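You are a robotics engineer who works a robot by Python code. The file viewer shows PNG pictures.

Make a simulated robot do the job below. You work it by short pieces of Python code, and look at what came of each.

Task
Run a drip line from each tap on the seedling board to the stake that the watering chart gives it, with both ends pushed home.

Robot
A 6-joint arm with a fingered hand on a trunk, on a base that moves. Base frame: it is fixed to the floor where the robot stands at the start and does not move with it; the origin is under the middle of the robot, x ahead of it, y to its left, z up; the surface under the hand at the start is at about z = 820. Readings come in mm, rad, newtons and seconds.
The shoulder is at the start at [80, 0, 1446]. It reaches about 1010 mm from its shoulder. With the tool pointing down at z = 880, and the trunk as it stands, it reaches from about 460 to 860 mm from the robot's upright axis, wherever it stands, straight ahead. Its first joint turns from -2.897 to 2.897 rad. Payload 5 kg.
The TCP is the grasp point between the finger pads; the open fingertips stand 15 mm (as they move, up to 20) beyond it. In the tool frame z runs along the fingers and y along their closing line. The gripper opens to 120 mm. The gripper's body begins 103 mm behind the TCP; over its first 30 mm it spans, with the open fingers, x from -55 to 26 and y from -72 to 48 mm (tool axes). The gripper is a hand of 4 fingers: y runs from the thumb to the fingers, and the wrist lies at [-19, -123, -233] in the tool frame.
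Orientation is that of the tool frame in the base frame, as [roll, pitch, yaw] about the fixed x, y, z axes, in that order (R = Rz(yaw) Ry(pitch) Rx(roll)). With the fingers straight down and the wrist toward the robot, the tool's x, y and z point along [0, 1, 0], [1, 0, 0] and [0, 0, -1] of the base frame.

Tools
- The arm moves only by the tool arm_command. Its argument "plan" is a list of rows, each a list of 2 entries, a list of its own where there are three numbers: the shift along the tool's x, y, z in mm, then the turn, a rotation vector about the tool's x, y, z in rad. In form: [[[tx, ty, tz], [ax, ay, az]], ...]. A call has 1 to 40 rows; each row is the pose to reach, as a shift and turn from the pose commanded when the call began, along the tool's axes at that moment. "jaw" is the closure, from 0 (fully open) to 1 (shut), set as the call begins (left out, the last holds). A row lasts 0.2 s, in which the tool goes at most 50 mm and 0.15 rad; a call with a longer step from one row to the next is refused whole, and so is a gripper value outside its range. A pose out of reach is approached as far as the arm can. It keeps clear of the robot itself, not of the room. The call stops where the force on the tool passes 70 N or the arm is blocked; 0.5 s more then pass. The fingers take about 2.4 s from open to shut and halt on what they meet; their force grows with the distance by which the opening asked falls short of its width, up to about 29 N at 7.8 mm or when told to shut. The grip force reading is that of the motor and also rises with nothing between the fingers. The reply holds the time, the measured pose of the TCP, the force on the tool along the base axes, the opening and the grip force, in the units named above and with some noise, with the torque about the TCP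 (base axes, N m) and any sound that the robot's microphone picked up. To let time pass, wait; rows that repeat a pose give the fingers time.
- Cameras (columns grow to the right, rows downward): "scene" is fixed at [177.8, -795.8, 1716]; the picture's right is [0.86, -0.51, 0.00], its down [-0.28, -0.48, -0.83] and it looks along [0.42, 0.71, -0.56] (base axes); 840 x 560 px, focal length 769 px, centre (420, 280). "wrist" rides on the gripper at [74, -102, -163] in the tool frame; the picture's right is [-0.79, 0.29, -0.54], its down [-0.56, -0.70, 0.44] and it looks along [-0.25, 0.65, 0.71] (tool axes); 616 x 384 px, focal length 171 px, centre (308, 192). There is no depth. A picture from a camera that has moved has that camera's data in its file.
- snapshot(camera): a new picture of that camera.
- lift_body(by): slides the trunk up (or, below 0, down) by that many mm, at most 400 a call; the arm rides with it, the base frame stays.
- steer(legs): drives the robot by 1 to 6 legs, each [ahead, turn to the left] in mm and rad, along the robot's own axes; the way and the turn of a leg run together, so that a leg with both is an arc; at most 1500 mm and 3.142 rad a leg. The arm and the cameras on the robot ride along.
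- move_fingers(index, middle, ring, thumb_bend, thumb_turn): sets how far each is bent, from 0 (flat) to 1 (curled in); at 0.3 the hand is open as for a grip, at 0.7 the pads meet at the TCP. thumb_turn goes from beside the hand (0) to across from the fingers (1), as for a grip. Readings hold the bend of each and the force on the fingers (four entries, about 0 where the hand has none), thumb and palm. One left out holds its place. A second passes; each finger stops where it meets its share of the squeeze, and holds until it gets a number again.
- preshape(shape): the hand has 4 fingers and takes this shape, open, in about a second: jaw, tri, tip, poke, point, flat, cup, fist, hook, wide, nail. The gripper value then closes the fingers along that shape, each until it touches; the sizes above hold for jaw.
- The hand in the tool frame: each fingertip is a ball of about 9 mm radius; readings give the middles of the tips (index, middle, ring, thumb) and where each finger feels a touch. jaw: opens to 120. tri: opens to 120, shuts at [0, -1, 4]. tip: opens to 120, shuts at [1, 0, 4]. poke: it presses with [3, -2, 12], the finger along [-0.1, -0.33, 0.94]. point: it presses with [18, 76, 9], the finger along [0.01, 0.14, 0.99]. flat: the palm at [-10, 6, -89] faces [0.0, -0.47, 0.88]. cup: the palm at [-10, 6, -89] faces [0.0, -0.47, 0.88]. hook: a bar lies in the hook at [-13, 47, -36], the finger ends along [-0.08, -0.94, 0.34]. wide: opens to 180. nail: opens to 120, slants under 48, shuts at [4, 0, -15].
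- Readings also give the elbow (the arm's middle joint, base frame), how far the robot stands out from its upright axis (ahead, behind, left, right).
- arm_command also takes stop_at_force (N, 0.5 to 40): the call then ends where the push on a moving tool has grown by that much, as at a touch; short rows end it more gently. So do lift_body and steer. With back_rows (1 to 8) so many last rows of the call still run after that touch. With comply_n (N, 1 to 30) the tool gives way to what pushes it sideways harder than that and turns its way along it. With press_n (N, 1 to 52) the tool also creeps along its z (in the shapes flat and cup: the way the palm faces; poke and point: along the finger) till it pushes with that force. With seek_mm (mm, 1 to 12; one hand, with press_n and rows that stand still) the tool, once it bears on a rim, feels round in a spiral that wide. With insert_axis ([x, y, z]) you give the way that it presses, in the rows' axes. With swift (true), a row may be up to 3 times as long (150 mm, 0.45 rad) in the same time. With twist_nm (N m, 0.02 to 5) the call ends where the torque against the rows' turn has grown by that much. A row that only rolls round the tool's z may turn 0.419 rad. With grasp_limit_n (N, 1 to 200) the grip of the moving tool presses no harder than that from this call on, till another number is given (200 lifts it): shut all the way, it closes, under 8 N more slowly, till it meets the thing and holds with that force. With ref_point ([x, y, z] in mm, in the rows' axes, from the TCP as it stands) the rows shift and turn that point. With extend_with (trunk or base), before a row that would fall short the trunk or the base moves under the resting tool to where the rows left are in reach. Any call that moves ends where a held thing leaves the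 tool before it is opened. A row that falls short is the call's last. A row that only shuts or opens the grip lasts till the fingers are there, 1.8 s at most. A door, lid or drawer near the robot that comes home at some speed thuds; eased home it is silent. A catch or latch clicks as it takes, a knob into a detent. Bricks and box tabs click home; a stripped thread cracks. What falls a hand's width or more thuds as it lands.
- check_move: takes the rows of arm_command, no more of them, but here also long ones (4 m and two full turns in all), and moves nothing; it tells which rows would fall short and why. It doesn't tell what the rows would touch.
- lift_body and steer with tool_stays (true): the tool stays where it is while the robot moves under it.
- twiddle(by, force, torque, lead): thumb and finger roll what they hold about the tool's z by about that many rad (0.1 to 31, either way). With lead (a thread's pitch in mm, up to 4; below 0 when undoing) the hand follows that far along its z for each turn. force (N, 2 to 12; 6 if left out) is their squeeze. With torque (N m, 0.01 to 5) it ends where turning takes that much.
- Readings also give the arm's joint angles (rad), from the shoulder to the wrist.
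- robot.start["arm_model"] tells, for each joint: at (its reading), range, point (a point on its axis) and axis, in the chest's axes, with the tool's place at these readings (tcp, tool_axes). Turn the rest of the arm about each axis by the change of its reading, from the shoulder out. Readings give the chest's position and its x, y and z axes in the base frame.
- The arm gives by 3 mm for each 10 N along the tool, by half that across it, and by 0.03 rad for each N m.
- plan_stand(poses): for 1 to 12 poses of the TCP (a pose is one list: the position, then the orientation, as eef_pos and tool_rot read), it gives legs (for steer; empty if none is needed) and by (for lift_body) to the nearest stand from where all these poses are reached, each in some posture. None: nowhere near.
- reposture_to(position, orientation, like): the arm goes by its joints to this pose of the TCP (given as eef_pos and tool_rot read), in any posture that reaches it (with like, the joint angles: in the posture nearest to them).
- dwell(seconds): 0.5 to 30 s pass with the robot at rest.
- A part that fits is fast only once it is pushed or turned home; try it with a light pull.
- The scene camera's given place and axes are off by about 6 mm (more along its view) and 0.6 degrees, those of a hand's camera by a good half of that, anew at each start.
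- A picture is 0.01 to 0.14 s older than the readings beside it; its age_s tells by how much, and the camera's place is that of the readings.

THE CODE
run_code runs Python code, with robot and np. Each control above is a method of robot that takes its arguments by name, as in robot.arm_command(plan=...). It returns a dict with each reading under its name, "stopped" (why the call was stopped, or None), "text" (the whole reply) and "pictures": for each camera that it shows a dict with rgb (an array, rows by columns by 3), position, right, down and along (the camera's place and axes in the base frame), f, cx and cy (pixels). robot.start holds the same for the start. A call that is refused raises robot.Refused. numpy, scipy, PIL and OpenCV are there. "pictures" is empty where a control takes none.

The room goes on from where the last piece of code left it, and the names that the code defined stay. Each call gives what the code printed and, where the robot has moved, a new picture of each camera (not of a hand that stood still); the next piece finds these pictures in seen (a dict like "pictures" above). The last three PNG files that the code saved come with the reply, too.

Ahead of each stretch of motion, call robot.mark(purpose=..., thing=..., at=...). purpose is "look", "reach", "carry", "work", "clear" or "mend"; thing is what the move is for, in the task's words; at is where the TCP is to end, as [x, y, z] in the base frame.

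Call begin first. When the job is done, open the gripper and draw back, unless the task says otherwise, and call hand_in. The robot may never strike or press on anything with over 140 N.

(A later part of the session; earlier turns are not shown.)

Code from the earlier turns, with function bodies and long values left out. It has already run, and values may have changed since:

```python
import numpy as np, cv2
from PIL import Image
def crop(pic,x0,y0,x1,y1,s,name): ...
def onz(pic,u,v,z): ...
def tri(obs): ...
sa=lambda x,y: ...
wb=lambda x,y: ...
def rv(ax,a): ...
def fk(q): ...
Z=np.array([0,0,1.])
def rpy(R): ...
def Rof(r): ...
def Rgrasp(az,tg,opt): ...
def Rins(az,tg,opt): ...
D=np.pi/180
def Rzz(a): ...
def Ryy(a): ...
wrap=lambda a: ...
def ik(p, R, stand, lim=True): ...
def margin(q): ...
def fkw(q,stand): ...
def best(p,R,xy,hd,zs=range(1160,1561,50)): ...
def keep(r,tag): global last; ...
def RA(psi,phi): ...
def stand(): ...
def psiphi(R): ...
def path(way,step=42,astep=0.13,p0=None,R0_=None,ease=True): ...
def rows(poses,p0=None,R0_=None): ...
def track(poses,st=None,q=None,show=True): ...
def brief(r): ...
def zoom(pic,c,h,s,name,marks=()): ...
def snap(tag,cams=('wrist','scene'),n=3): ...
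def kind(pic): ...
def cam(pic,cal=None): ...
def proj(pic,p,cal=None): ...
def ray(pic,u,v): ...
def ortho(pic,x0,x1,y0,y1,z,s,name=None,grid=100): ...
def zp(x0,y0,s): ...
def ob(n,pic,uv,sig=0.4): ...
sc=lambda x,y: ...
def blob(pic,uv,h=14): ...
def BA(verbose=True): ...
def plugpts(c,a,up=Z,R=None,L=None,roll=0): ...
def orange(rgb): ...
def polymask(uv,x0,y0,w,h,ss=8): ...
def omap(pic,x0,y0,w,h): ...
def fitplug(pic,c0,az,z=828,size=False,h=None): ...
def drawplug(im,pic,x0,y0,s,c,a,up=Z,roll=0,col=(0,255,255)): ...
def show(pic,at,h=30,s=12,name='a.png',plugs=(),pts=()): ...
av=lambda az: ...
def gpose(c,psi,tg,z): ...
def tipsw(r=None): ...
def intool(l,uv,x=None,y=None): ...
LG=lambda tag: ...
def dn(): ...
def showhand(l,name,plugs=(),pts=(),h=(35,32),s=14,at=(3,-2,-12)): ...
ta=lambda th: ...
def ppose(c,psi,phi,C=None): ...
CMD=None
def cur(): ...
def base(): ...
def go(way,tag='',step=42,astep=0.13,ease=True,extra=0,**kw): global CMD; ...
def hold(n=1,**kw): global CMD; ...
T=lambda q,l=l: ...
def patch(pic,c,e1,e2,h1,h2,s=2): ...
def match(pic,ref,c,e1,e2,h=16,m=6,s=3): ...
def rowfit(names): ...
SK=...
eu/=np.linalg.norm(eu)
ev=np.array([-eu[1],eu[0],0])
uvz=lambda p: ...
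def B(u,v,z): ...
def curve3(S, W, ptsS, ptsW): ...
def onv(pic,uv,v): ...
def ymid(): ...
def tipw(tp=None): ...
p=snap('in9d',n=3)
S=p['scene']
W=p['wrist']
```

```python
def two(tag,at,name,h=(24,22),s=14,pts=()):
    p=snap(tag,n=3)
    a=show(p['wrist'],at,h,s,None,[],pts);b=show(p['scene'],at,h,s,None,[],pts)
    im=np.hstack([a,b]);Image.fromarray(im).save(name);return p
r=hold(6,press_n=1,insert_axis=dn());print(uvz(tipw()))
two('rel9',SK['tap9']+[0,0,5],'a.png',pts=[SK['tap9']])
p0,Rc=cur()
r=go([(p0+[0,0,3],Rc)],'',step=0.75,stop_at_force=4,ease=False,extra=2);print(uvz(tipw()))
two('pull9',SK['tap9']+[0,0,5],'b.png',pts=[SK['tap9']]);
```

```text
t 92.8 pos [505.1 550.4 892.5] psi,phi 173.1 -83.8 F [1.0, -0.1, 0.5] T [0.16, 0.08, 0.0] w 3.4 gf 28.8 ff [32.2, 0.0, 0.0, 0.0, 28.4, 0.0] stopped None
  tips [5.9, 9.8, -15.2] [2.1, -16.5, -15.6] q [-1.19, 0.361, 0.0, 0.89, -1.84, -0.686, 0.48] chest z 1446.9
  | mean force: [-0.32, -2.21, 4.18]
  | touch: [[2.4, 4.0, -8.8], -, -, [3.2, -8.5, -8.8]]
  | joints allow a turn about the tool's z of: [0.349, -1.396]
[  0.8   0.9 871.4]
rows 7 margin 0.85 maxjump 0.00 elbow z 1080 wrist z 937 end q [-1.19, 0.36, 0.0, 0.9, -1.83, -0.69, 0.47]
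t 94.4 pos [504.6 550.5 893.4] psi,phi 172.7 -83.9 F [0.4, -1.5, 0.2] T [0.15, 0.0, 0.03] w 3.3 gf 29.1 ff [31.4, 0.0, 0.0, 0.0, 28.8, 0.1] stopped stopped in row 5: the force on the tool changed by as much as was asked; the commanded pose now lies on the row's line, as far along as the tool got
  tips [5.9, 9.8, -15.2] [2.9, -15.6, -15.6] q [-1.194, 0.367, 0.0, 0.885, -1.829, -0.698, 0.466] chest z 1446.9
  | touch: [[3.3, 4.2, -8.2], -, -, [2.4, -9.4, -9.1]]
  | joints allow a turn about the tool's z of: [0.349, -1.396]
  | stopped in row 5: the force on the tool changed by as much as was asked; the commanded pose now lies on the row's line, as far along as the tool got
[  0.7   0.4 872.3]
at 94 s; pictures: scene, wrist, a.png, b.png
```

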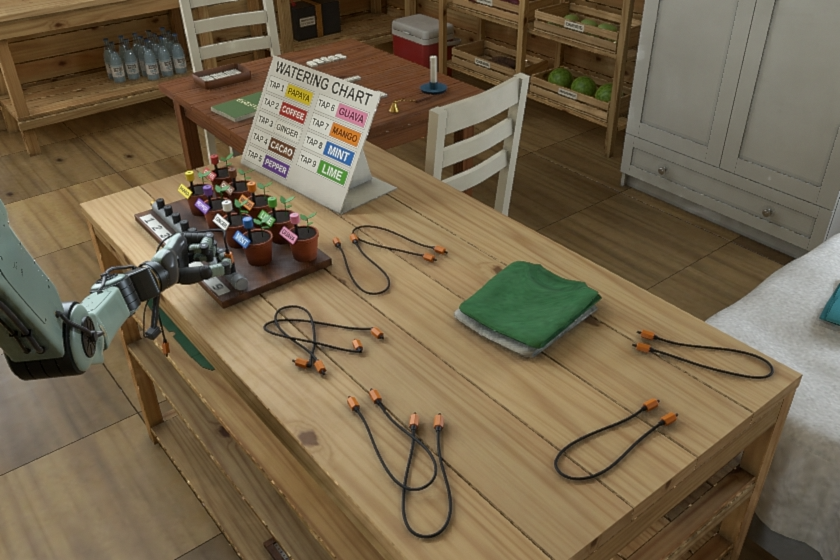

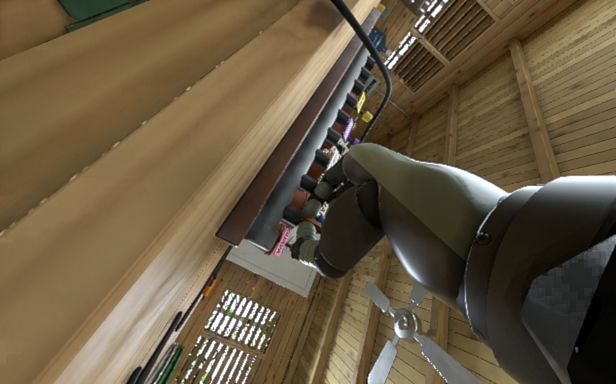

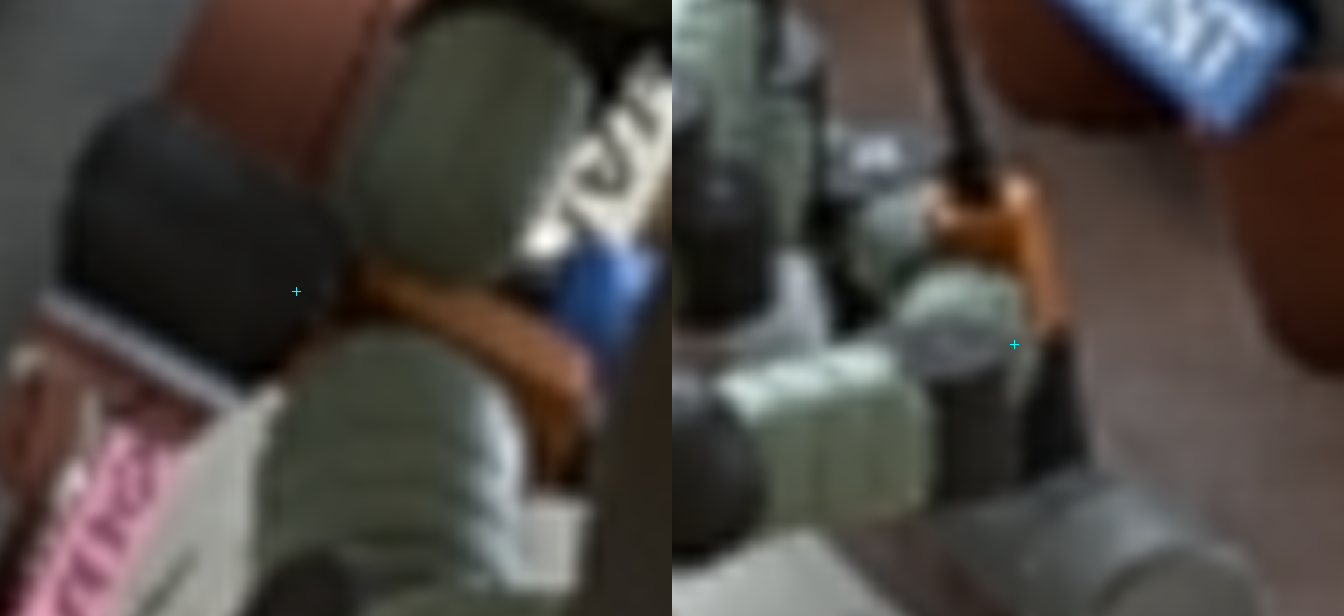

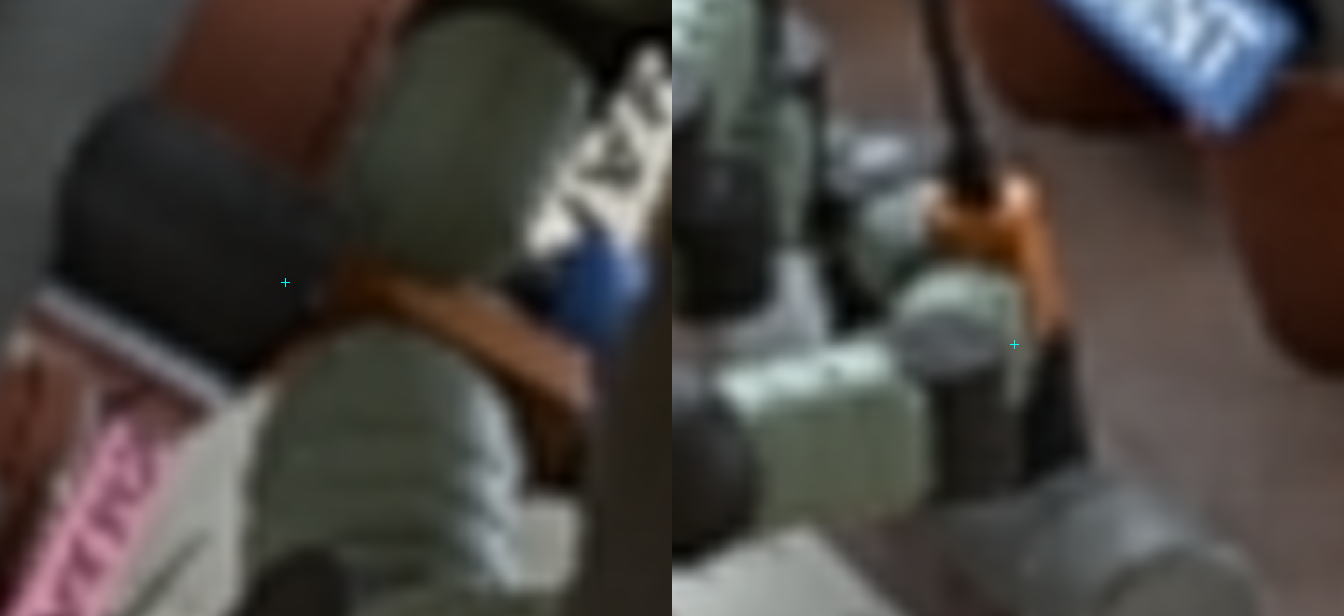

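```python
robot.mark(purpose='clear',thing='drip line in tap 9',at=list(B(-10,-70,915)))
r=hold(1,jaw=0.78)
p0,Rc=cur()
r=go([(p0-Rc[:,2]*25+[0,0,4],Rc),(B(-5,-70,915),RA(180,-72))],'',step=20,extra=1)
p=two('chk9',SK['tap9']+[0,0,8],'a.png',pts=[SK['tap9'],SK['tap9']+[0,0,22]])
zoom(p['scene'],(195,310),(100,120),4.5,'b.png');
```

```text
t 96.1 pos [504.7 550.7 893.3] psi,phi 172.7 -83.9 F [-0.4, -0.2, 0.1] T [-0.04, -0.03, 0.01] w 27.9 gf 0.0 ff [0.1, 0.0, 0.0, 0.1, 0.1, 0.1] stopped None
  tips [4.1, 22.9, -15.0] [2.0, -24.1, -15.5] q [-1.194, 0.368, 0.0, 0.883, -1.831, -0.698, 0.466] chest z 1446.9
  | mean force: [-0.41, -0.49, -0.14]
  | joints allow a turn about the tool's z of: [0.349, -1.396]
rows 7 margin 0.87 maxjump 0.23 elbow z 1051 wrist z 940 end q [-1.27, 0.16, 0.0, 1.39, -1.17, -0.64, -0.12]
t 97.8 pos [426.6 544.3 912.8] psi,phi 180.3 -72.0 F [0.3, 0.2, 0.1] T [0.02, -0.02, 0.0] w 27.7 gf 0.0 ff [0.0, 0.0, 0.0, 0.0, 0.0, 0.0] stopped None
  tips [4.1, 22.9, -15.0] [2.0, -24.1, -15.5] q [-1.269, 0.155, 0.0, 1.396, -1.169, -0.63, -0.124] chest z 1446.9
  | joints allow a turn about the tool's z of: [1.222, -2.094]
  err [ 0.6 -0.1 -2.2] [-0.3 -0.   0. ]
b.png origin 95 190 scale 4.5
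at 98 s; pictures: scene, wrist, a.png, b.png
```

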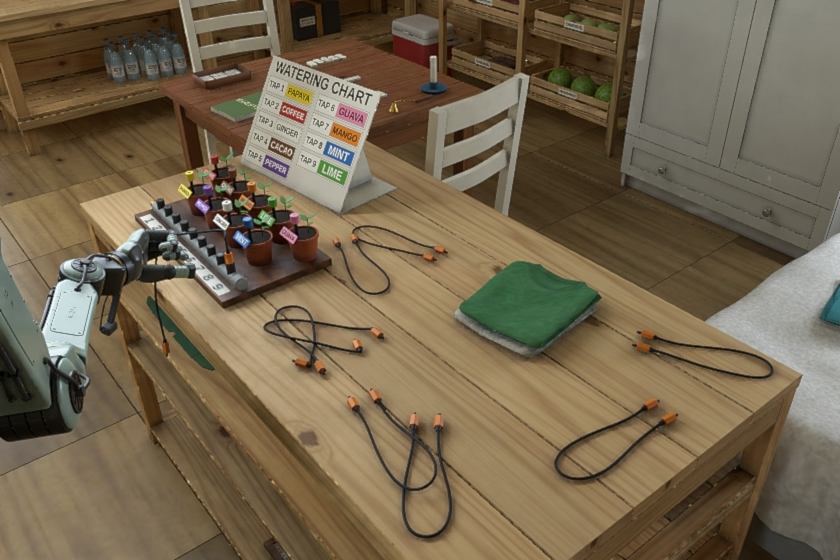

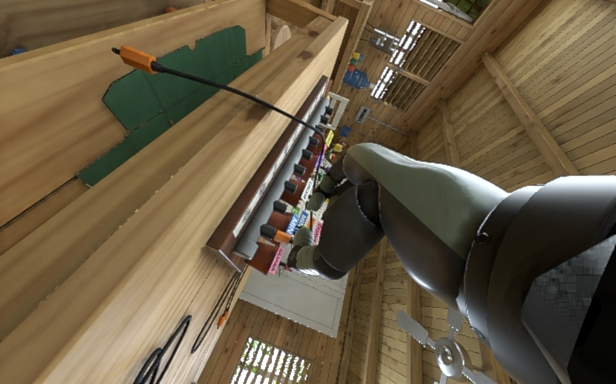

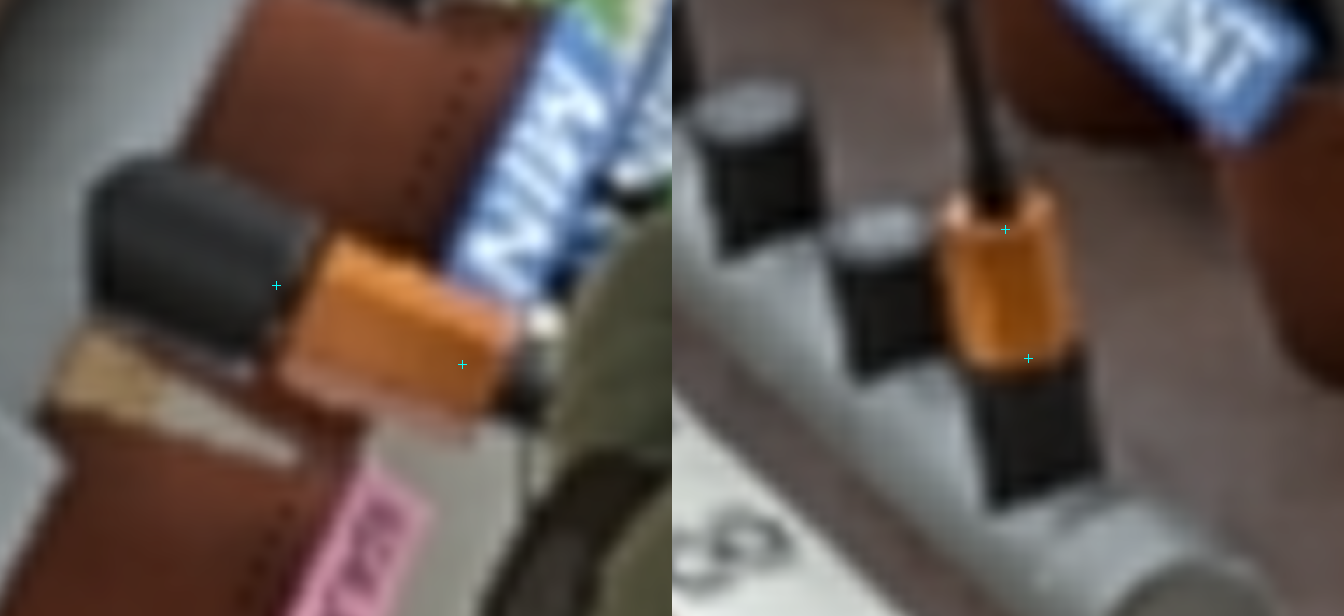

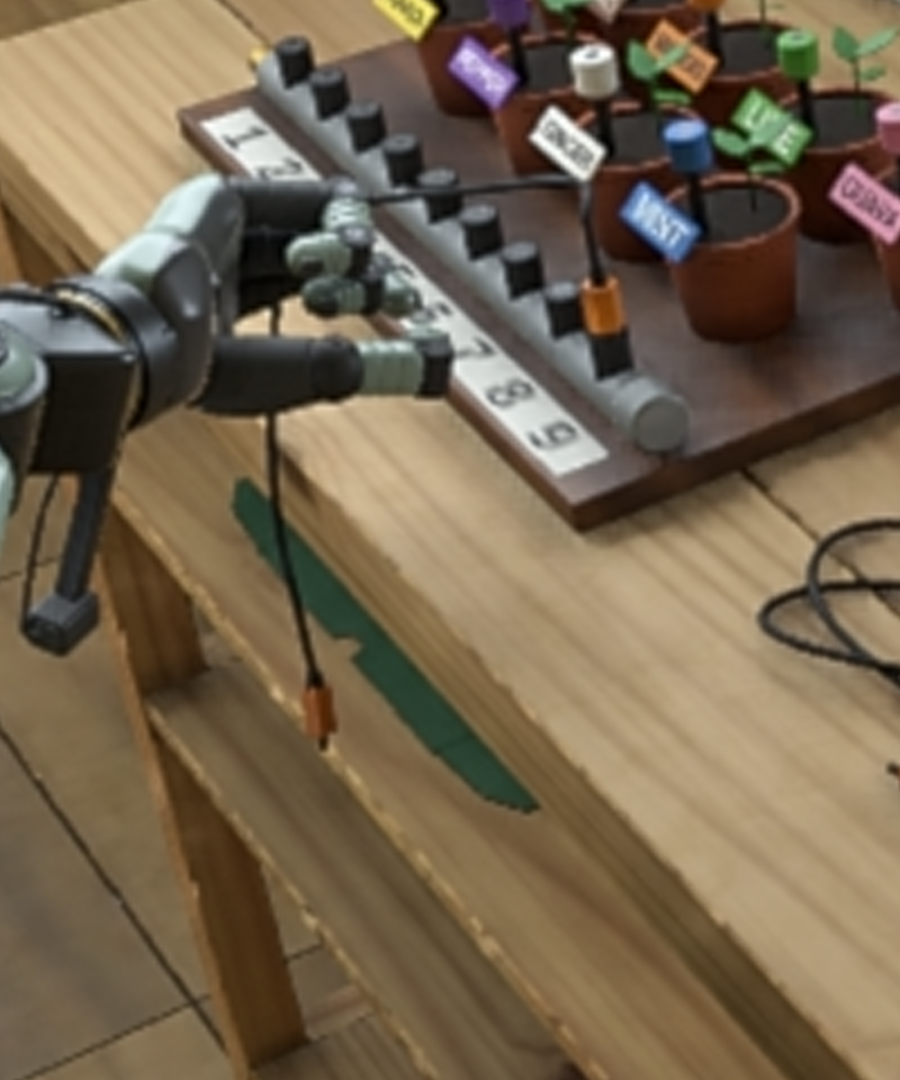

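```python
p=snap('chk9',n=8);S=p['scene'];W=p['wrist']
def upright(pic,c,hw=20,z0=-25,z1=45,s=14,ticks=(0,22)):
    o,_=cam(pic);d=np.array(c)-o;d[2]=0;d/=np.linalg.norm(d);e=np.array([d[1],-d[0],0])
    im=np.ascontiguousarray(patch(pic,np.array(c)+[0,0,(z0+z1)/2],e,-Z,hw,(z1-z0)/2,s))
    for z in range(z0,z1+1,5): cv2.line(im,(0,int((z1-z)*s)),(12,int((z1-z)*s)),(255,255,0),1)
    for z in ticks: cv2.line(im,(0,int((z1-z)*s)),(70,int((z1-z)*s)),(0,255,255),1);cv2.line(im,(im.shape[1]-70,int((z1-z)*s)),(im.shape[1],int((z1-z)*s)),(0,255,255),1)
    cv2.line(im,(hw*s,0),(hw*s,25),(0,255,255),1);cv2.line(im,(hw*s,im.shape[0]-25),(hw*s,im.shape[0]),(0,255,255),1)
    return im
Image.fromarray(np.hstack([upright(W,SK['tap9']),upright(W,SK['tap8']),upright(S,SK['tap9'])])).save('a.png')
q,e=tri([(S,166,347.5),(W,137,59)]);print(uvz(q),e)
Image.fromarray(np.hstack([upright(W,q,30,-35,35,10,(0,)),upright(S,q,30,-35,35,10,(0,))])).save('b.png')
```

```text
[ -58.6 -148.9  700.6] [array([ 0.1, -0.1]), array([-0.6, -0.5])]
at 98 s; pictures: a.png, b.png
```

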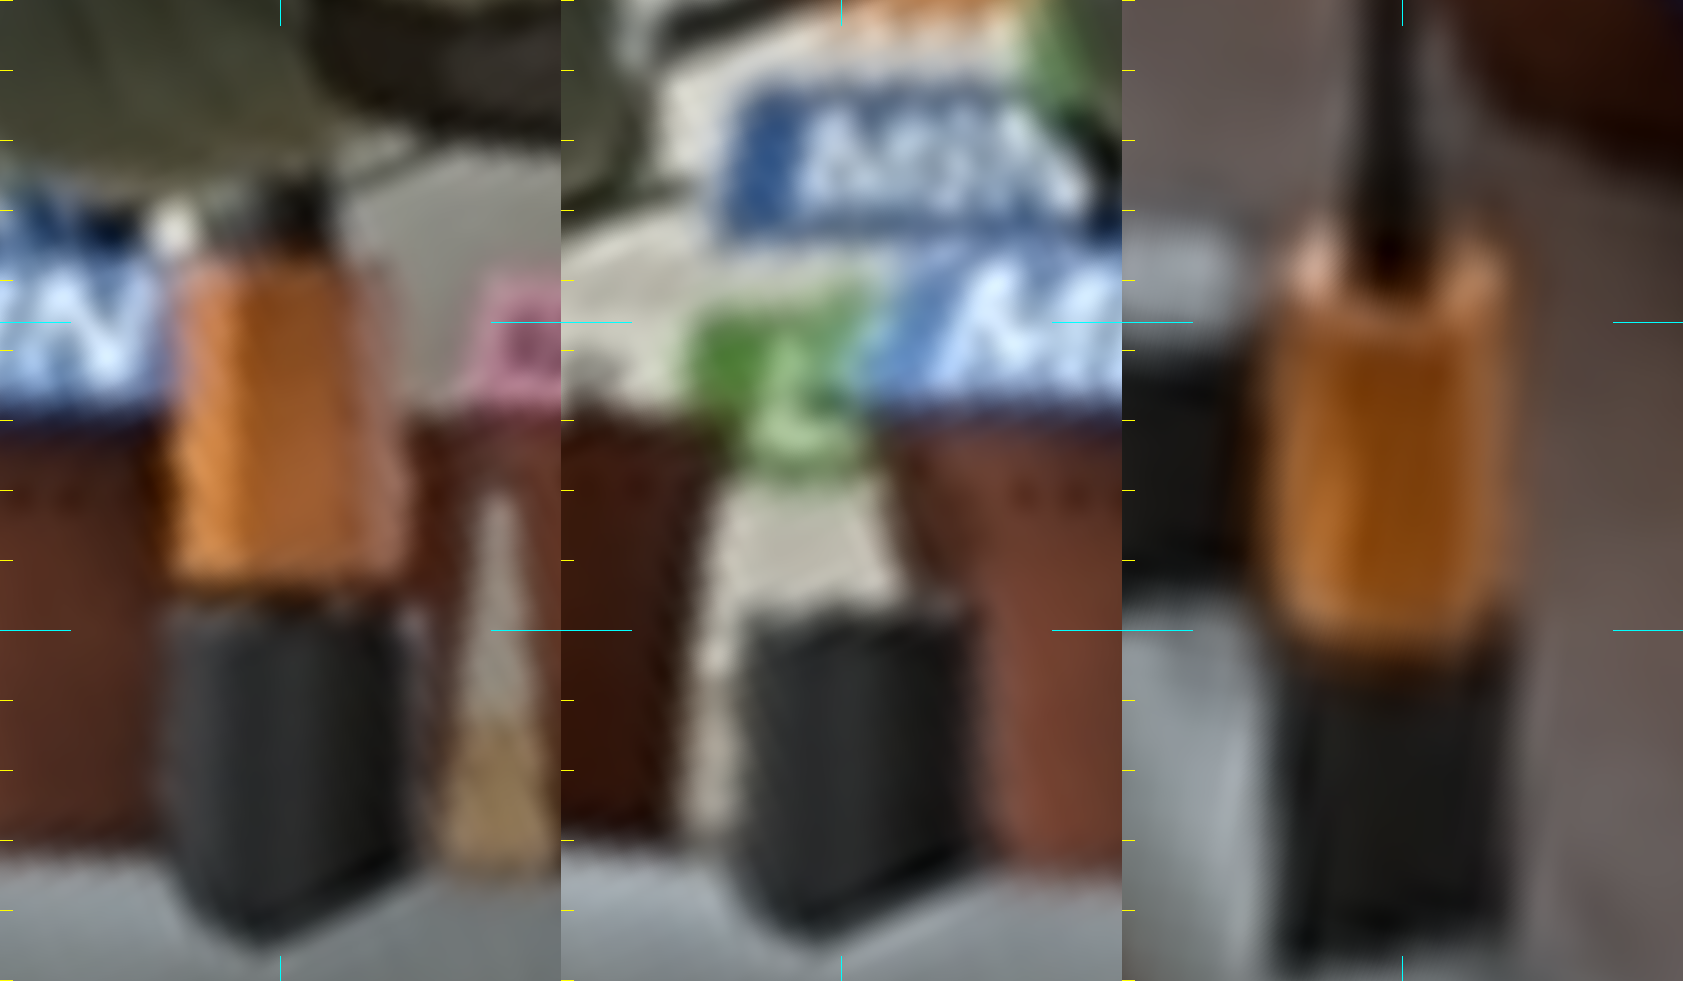

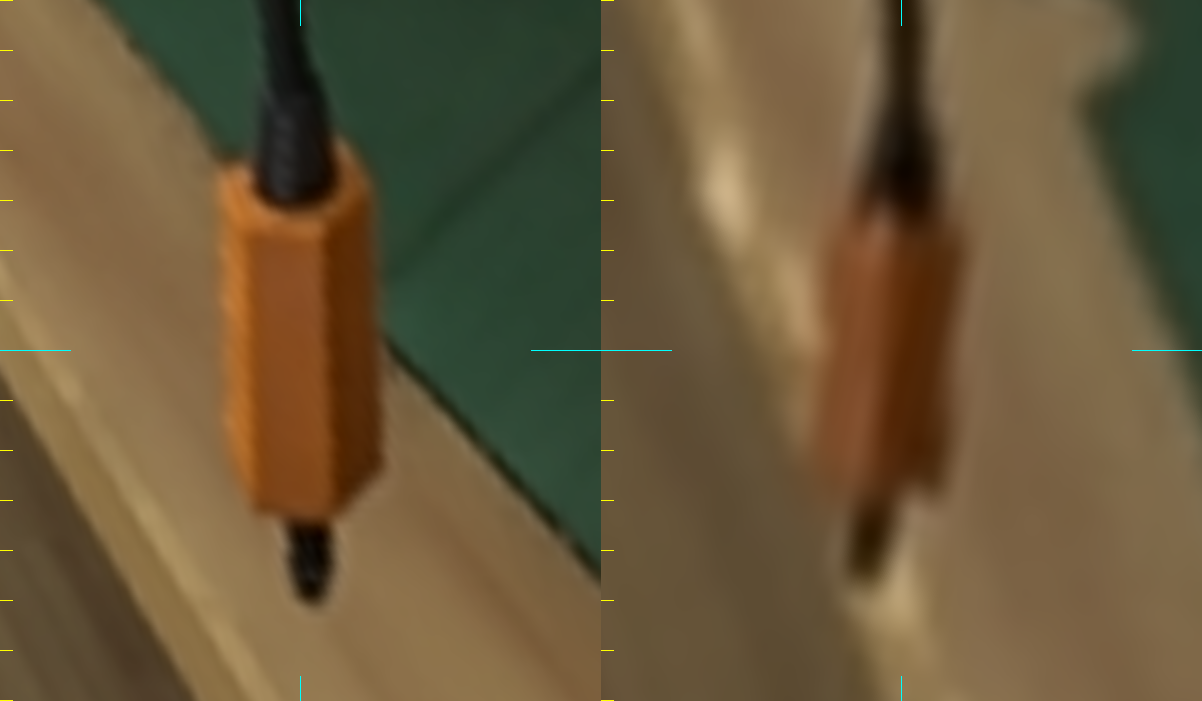

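```python
robot.mark(purpose='mend',thing='drip line into tap 9',at=[504,550,905])
G=np.array([3.5,-2.0,-8.0])
tg=ppose(SK['tap9']+[0,0,21],173,-86,G)
r=go([(tg[0]-tg[1][:,2]*25+[0,0,2],tg[1]),tg],'',step=14,extra=2,stop_at_force=6)
r=hold(1,jaw=1.0,grasp_limit_n=200)
z0=cur()[0][2]
two('re9',SK['tap9']+[0,0,8],'a.png',pts=[SK['tap9']])
r=hold(10,press_n=18,insert_axis=dn());print('sank',z0-cur()[0][2])
p=snap('re9b',n=5)
Image.fromarray(np.hstack([upright(LG('re9')['pics']['wrist'],SK['tap9']),upright(p['wrist'],SK['tap9']),upright(p['scene'],SK['tap9'])])).save('b.png')
```

```text
rows 9 margin 0.88 maxjump 0.21 elbow z 1054 wrist z 941 end q [-1.19, 0.36, 0.0, 0.91, -1.85, -0.7, 0.45]
t 101.7 pos [504.4 550.1 902.6] psi,phi 173.3 -85.9 F [0.1, 0.4, 0.2] T [0.01, 0.01, 0.03] w 27.7 gf 0.1 ff [0.1, 0.1, 0.1, 0.0, 0.0, 0.0] stopped None
  tips [4.1, 22.9, -15.0] [2.0, -24.1, -15.5] q [-1.192, 0.351, 0.0, 0.92, -1.857, -0.693, 0.456] chest z 1446.9
  | mean force: [-0.07, -0.12, -0.14]
  | joints allow a turn about the tool's z of: [0.349, -1.571]
  err [-0.1 -0.1 -2.2] [-0.4  0.1  0.2]
t 103.6 pos [504.3 552.1 903.5] psi,phi 173.3 -85.9 F [0.1, 1.6, 2.0] T [0.01, 0.0, 0.0] w 3.7 gf 29.4 ff [26.6, 0.0, 0.1, 0.0, 25.2, 0.1] stopped None
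  tips [4.9, 9.7, -14.0] [2.7, -15.4, -15.9] q [-1.192, 0.351, 0.0, 0.92, -1.857, -0.693, 0.456] chest z 1446.9
  | mean force: [-0.03, 0.4, 0.15]
  | touch: [[1.3, 3.1, -7.9], -, -, [-0.9, -9.4, -8.2]]
  | joints allow a turn about the tool's z of: [0.349, -1.571]
t 105.7 pos [504.3 552.3 898.3] psi,phi 173.4 -86.0 F [1.5, 0.2, 18.3] T [0.09, 0.22, 0.0] w 2.4 gf 29.0 ff [27.9, 0.1, 0.0, 0.0, 29.7, 0.0] stopped None
  tips [4.9, 9.7, -14.0] [0.2, -15.4, -15.5] q [-1.192, 0.372, 0.0, 0.862, -1.906, -0.707, 0.52] chest z 1445.8
  | mean force: [-0.9, 0.46, 13.73]
  | touch: [[2.4, 4.0, -8.2], -, -, [-2.6, -8.9, -9.6]]
  | joints allow a turn about the tool's z of: [0.349, -1.396]
  | heard: snap
sank 5.2000000000000455
at 106 s; pictures: scene, wrist, a.png, b.png
```

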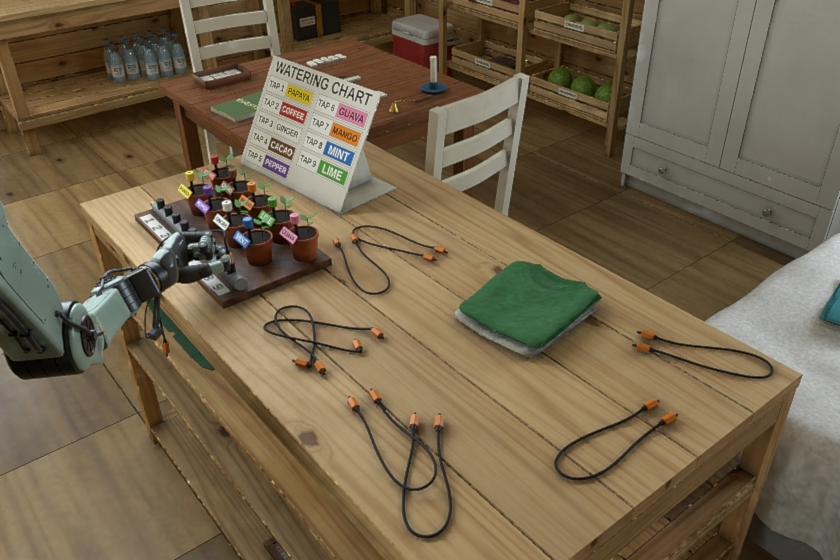

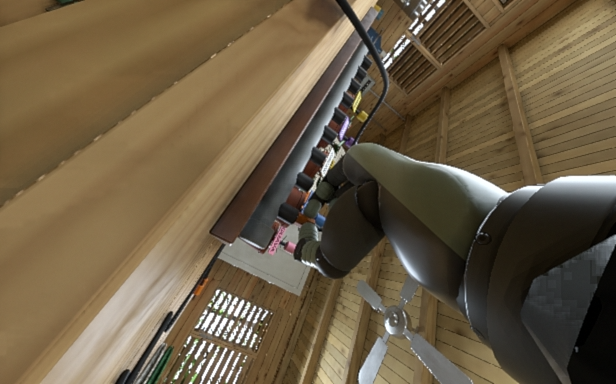

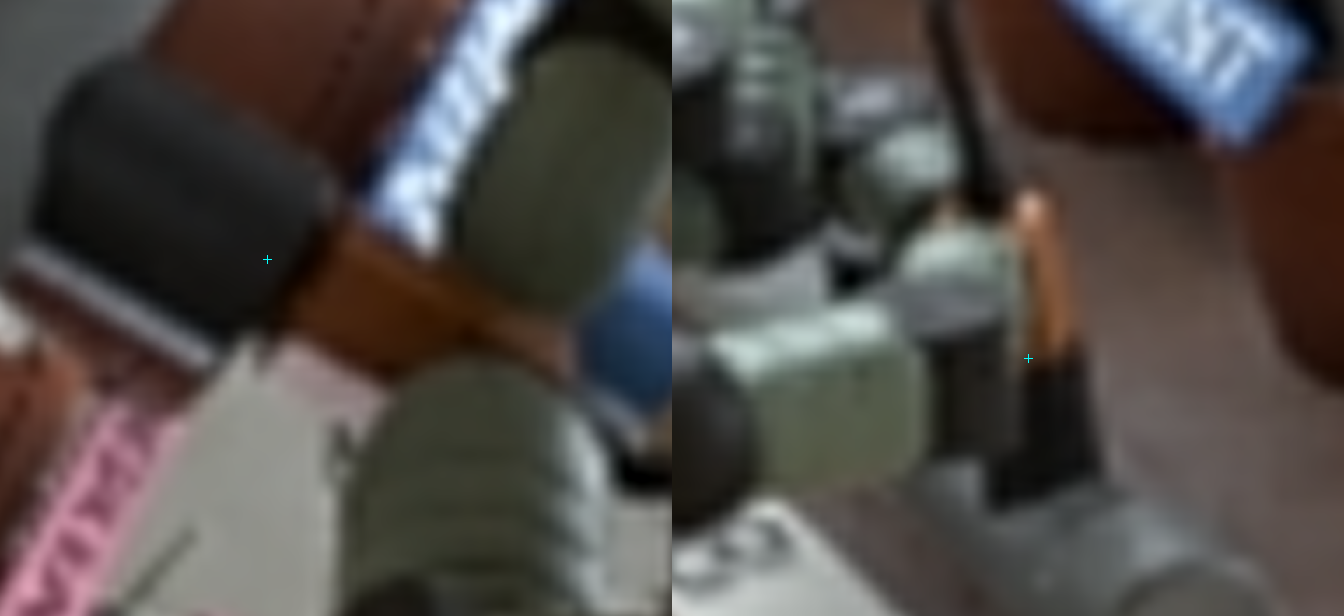

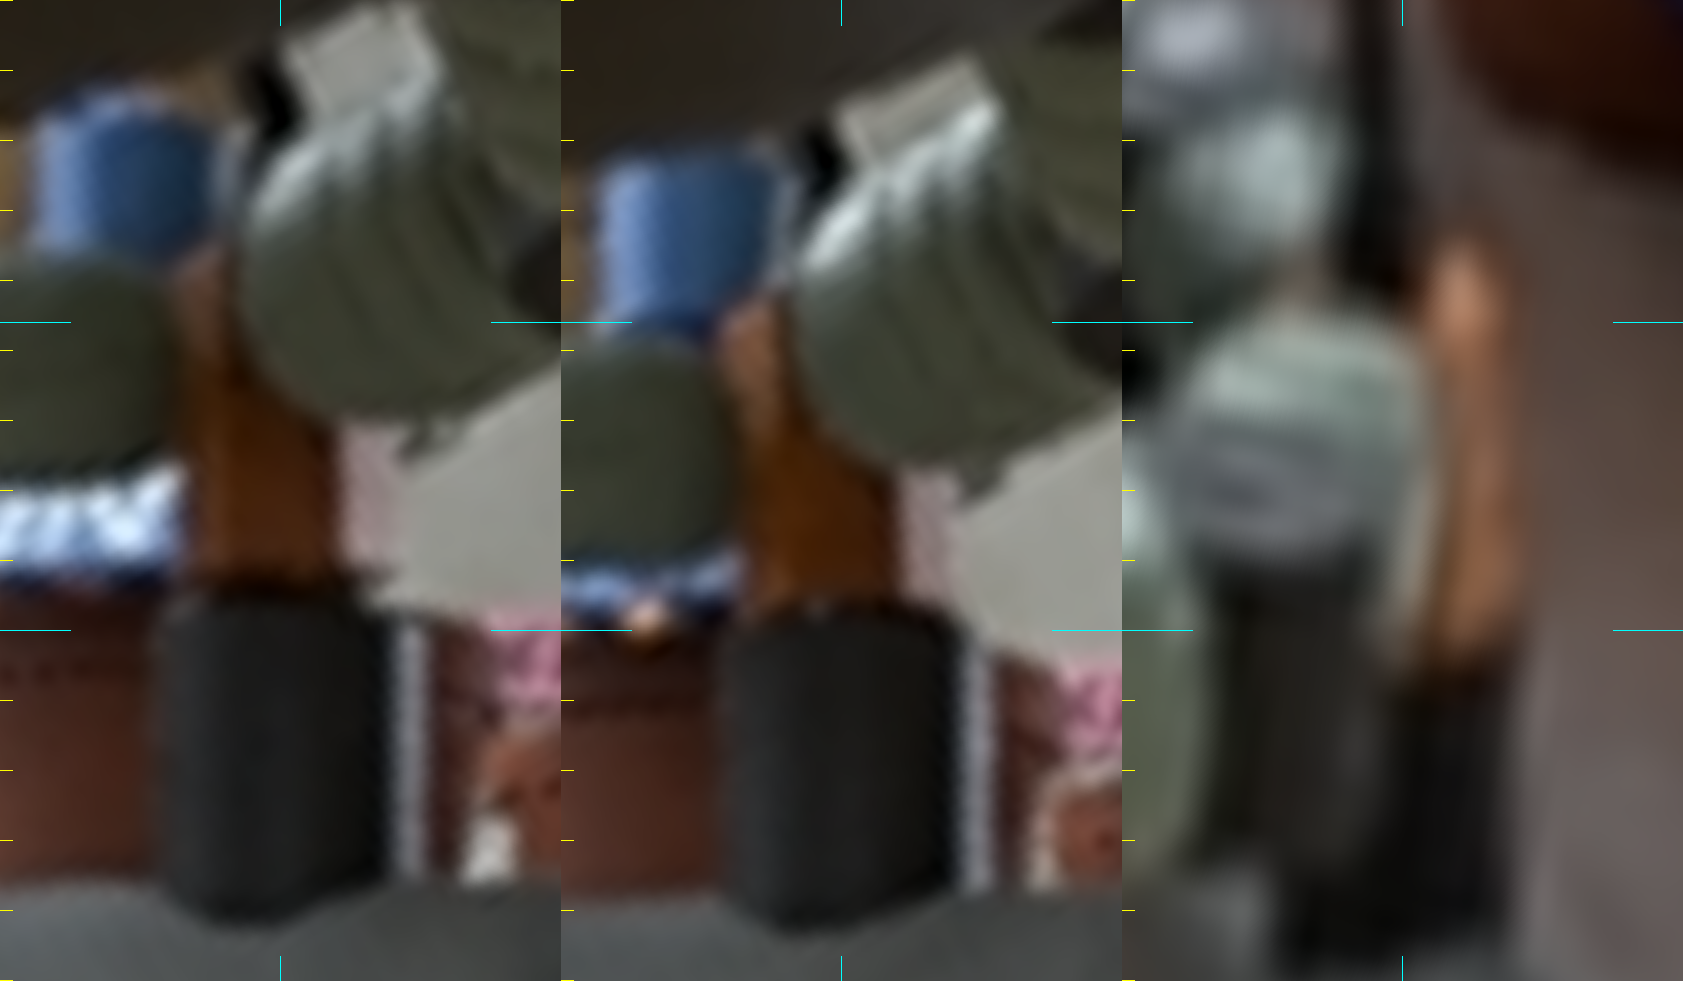

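```python
robot.mark(purpose='clear',thing='drip line in tap 9',at=list(B(-15,-200,900)))
def release(up=3,back=28):
    global CMD
    r=robot.arm_command(plan=[[[float(v) for v in cur()[1].T@[0,0,up]],[0,0,0]]],jaw=0.78);keep(r,'');brief(r);CMD=None
    if last['grip_width']<22: hold(1,jaw=0.78)
    p0,Rc=cur();return (p0-Rc[:,2]*back+[0,0,3],Rc)
def lift(by):
    global CMD
    r=robot.lift_body(by=by);keep(r,'');brief(r)
    if CMD is not None: CMD=(CMD[0]+[0,0,by],CMD[1])
hq=q.copy()
w0=release()
r=go([w0,(B(-10,-110,905),RA(182,-75)),(B(-30,-215,870),RA(188,-60))],'',step=35)
robot.mark(purpose='reach',thing='hanging end of the drip line',at=list(hq))
lift(-90)
GB=np.array([3.8,-1.0,-14.7])
r=go([ppose(hq-ev*45+Z*12,188,-57,GB)],'',step=25,extra=1)
p=snap('hg1',n=3);W=p['wrist'];S=p['scene']
Image.fromarray(np.hstack([upright(W,hq,30,-35,35,10,(0,)),upright(S,hq,30,-35,35,10,(0,))])).save('a.png')
```

```text
t 106.4 pos [504.  549.6 893.5] psi,phi 173.4 -85.9 F [-1.5, -0.8, 2.5] T [0.06, 0.05, 0.01] w 5.0 gf 0.0 ff [2.9, 0.0, 0.0, 0.1, 1.1, 0.1] stopped None
  tips [4.7, 12.2, -13.7] [0.1, -15.7, -15.8] q [-1.192, 0.367, 0.0, 0.864, -1.901, -0.705, 0.511] chest z 1444.4
  | touch: [[13.5, 33.7, -21.6], -, -, [-0.3, -8.0, -12.5]]
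  | joints allow a turn about the tool's z of: [0.349, -1.396]
t 107.1 pos [505.7 550.2 891.7] psi,phi 173.3 -86.0 F [0.1, -0.4, -0.3] T [0.01, 0.0, -0.04] w 32.2 gf 0.1 ff [0.0, 0.0, 0.0, 0.0, 0.1, 0.0] stopped None
  tips [2.7, 26.6, -16.1] [2.0, -23.7, -17.3] q [-1.192, 0.367, 0.0, 0.86, -1.906, -0.707, 0.513] chest z 1444.7
  | mean force: [0.16, 0.27, 0.55]
  | joints allow a turn about the tool's z of: [0.349, -1.396]
rows 8 margin 0.86 maxjump 0.22 elbow z 1040 wrist z 931 end q [-1.5, 0.05, 0.0, 1.52, -0.94, -0.75, -0.16]
t 109.2 pos [276.7 548.8 870.3] psi,phi 187.9 -59.9 F [-0.9, -0.7, 0.4] T [0.01, 0.02, 0.01] w 27.1 gf 0.0 ff [0.0, 0.1, 0.1, 0.1, 0.0, 0.0] stopped None
  tips [4.2, 22.8, -15.2] [2.6, -24.7, -17.0] q [-1.511, 0.056, 0.0, 1.517, -0.953, -0.759, -0.141] chest z 1444.7
  | joints allow a turn about the tool's z of: [1.396, -2.443]
  err [-2.3 -0.2  0.3] [0.1 0.1 0. ]
t 110.9 pos [276.8 547.8 779.7] psi,phi 187.9 -59.9 F [0.0, -0.3, 0.8] T [-0.03, -0.02, 0.0] w 27.1 gf 0.2 ff [0.0, 0.1, 0.0, 0.0, 0.1, 0.0] stopped None
  tips [4.2, 22.8, -15.2] [2.6, -24.7, -17.0] q [-1.511, 0.054, 0.0, 1.518, -0.951, -0.759, -0.143] chest z 1356.5
rows 6 margin 1.10 maxjump 0.10 elbow z 953 wrist z 851 end q [-1.43, 0.2, 0.0, 1.14, -1.08, -0.57, 0.07]
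t 112.3 pos [307.8 584.  707.8] psi,phi 187.9 -57.3 F [-0.1, 0.2, 0.1] T [-0.02, -0.02, 0.0] w 27.1 gf 0.0 ff [0.0, 0.0, 0.0, 0.1, 0.0, 0.0] stopped None
  tips [4.2, 22.8, -15.2] [2.6, -24.7, -17.0] q [-1.429, 0.195, 0.0, 1.148, -1.094, -0.569, 0.084] chest z 1356.5
  | joints allow a turn about the tool's z of: [0.0, -1.745]
  err [-2.2  0.8  0. ] [ 0.1 -0.3  0.1]
at 112 s; pictures: scene, wrist, a.png
```

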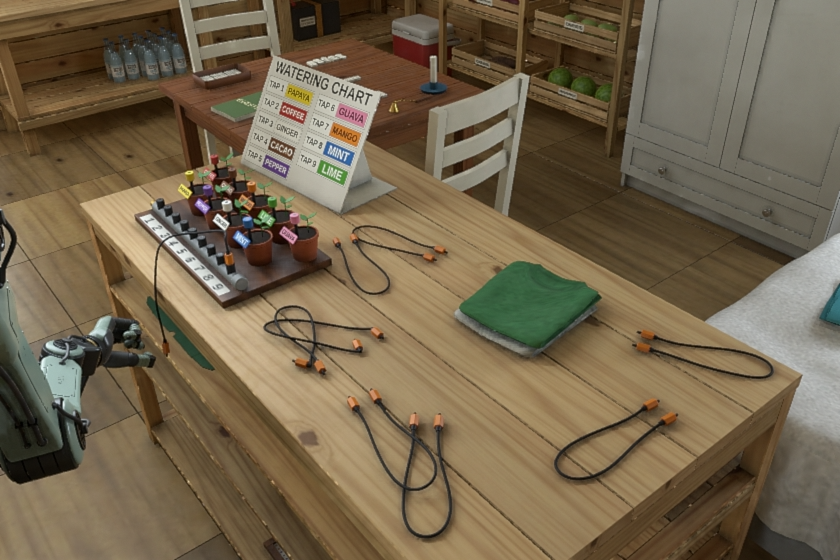

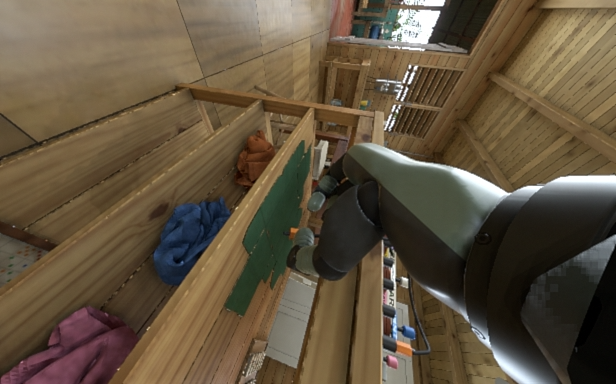

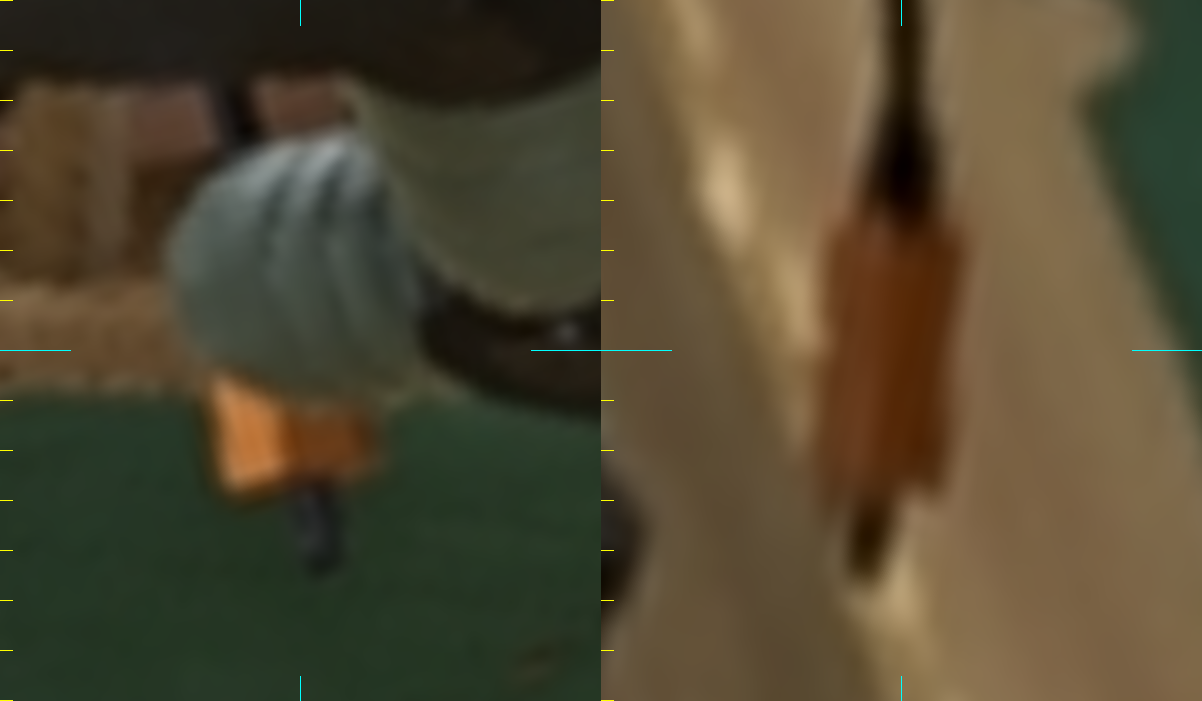

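```python
def upx(pic,c,X_,Y_,hw=30,z1=35,s=10):
    o,_=cam(pic);d=np.array(c)-o;d[2]=0;d/=np.linalg.norm(d);e=np.array([d[1],-d[0],0])
    return (pic,*proj(pic,np.array(c)+e*(X_/s-hw)+Z*(z1-Y_/s)))
Wc=LG('chk9')['pics']['wrist']
bt,e=tri([upx(W,hq,322,573),upx(S,hq,862-601,580),upx(Wc,hq,312,598)]);print(uvz(bt),e)
ct,e=tri([upx(W,hq,238,110),upx(S,hq,904-601,120),upx(Wc,hq,290,95)]);print(uvz(ct),e)
bt2,e=tri([upx(W,hq,322,573),upx(Wc,hq,312,598)]);print(uvz(bt2),e)
ax=(bt-ct)/np.linalg.norm(bt-ct);print('axis',np.round([ax@eu,ax@ev,ax[2]],2).tolist(),np.linalg.norm(bt-ct))
pc=bt-ax*22;print(uvz(pc))
```

```text
[ -54.8 -152.3  680.4] [array([ 0.7, -0. ]), array([0.8, 0. ]), array([-1.7, -2.4])]
[ -63.2 -148.   722.5] [array([-1.8,  1.5]), array([-0.5, -0.8]), array([ 0.6, -1.2])]
[ -55.9 -149.6  678.8] [array([ 0.1, -0. ]), array([-0.1,  0. ])]
axis [0.2, -0.1, -0.98] 43.14515690254784
[ -59.1 -150.1  701.9]
at 112 s; pictures: none, as the robot has not moved
```

```python
def Raxis(a,heading,th):
    a=np.array(a,float)/np.linalg.norm(a);y=av(heading+90);y=y-(y@a)*a;y/=np.linalg.norm(y);f=np.cross(a,y)
    z=np.sin(th*D)*a+np.cos(th*D)*f;x=np.cos(th*D)*a-np.sin(th*D)*f
    return np.array([x,y,z]).T
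print(np.abs(Raxis(-Z,8,33)-RA(188,-57)).max())
ax=0.19*eu-0.07*ev-0.98*Z;ax/=np.linalg.norm(ax);bt=B(-55.7,-150.2,679.2);gp=bt-ax*25
Rg=Raxis(ax,8,33);GB=np.array([3.8,-1.8,-14.9])
r=go([(gp-Rg@GB-ev*22,Rg),(gp-Rg@GB,Rg)],'',step=12,astep=0.08,extra=2)
p=snap('hg2',n=3);W=p['wrist'];l=LG('hg2')
show(W,gp,(30,28),16,'a.png',[(bt-ax*22,ax,ev)],[gp,tipsw()[0],tipsw()[3]]);
show(p['scene'],gp,(30,28),16,'b.png',[],[gp,tipsw()[0],tipsw()[3]]);
```

```text
1.6653345369377348e-16
rows 8 margin 1.01 maxjump 0.15 elbow z 967 wrist z 856 end q [-1.33, 0.32, 0.0, 1.04, -0.75, -0.62, -0.35]
t 113.9 pos [353.  591.9 697.1] psi,phi 188.8 -53.0 F [0.3, 0.5, 0.6] T [0.04, 0.0, -0.06] w 27.1 gf 0.0 ff [0.0, 0.0, 0.0, 0.0, 0.0, 0.0] stopped None
  tips [4.2, 22.8, -15.2] [2.6, -24.7, -17.0] q [-1.33, 0.314, 0.0, 1.054, -0.735, -0.627, -0.361] chest z 1356.5
  | mean force: [0.25, 0.25, -0.02]
  | joints allow a turn about the tool's z of: [0.873, -1.222]
  err [-1.6  0.7 -0.4] [-0.   0.3  0. ]
a.png origin 279 192 scale 16
b.png origin 136 318 scale 16
at 114 s; pictures: scene, wrist, a.png, b.png
```

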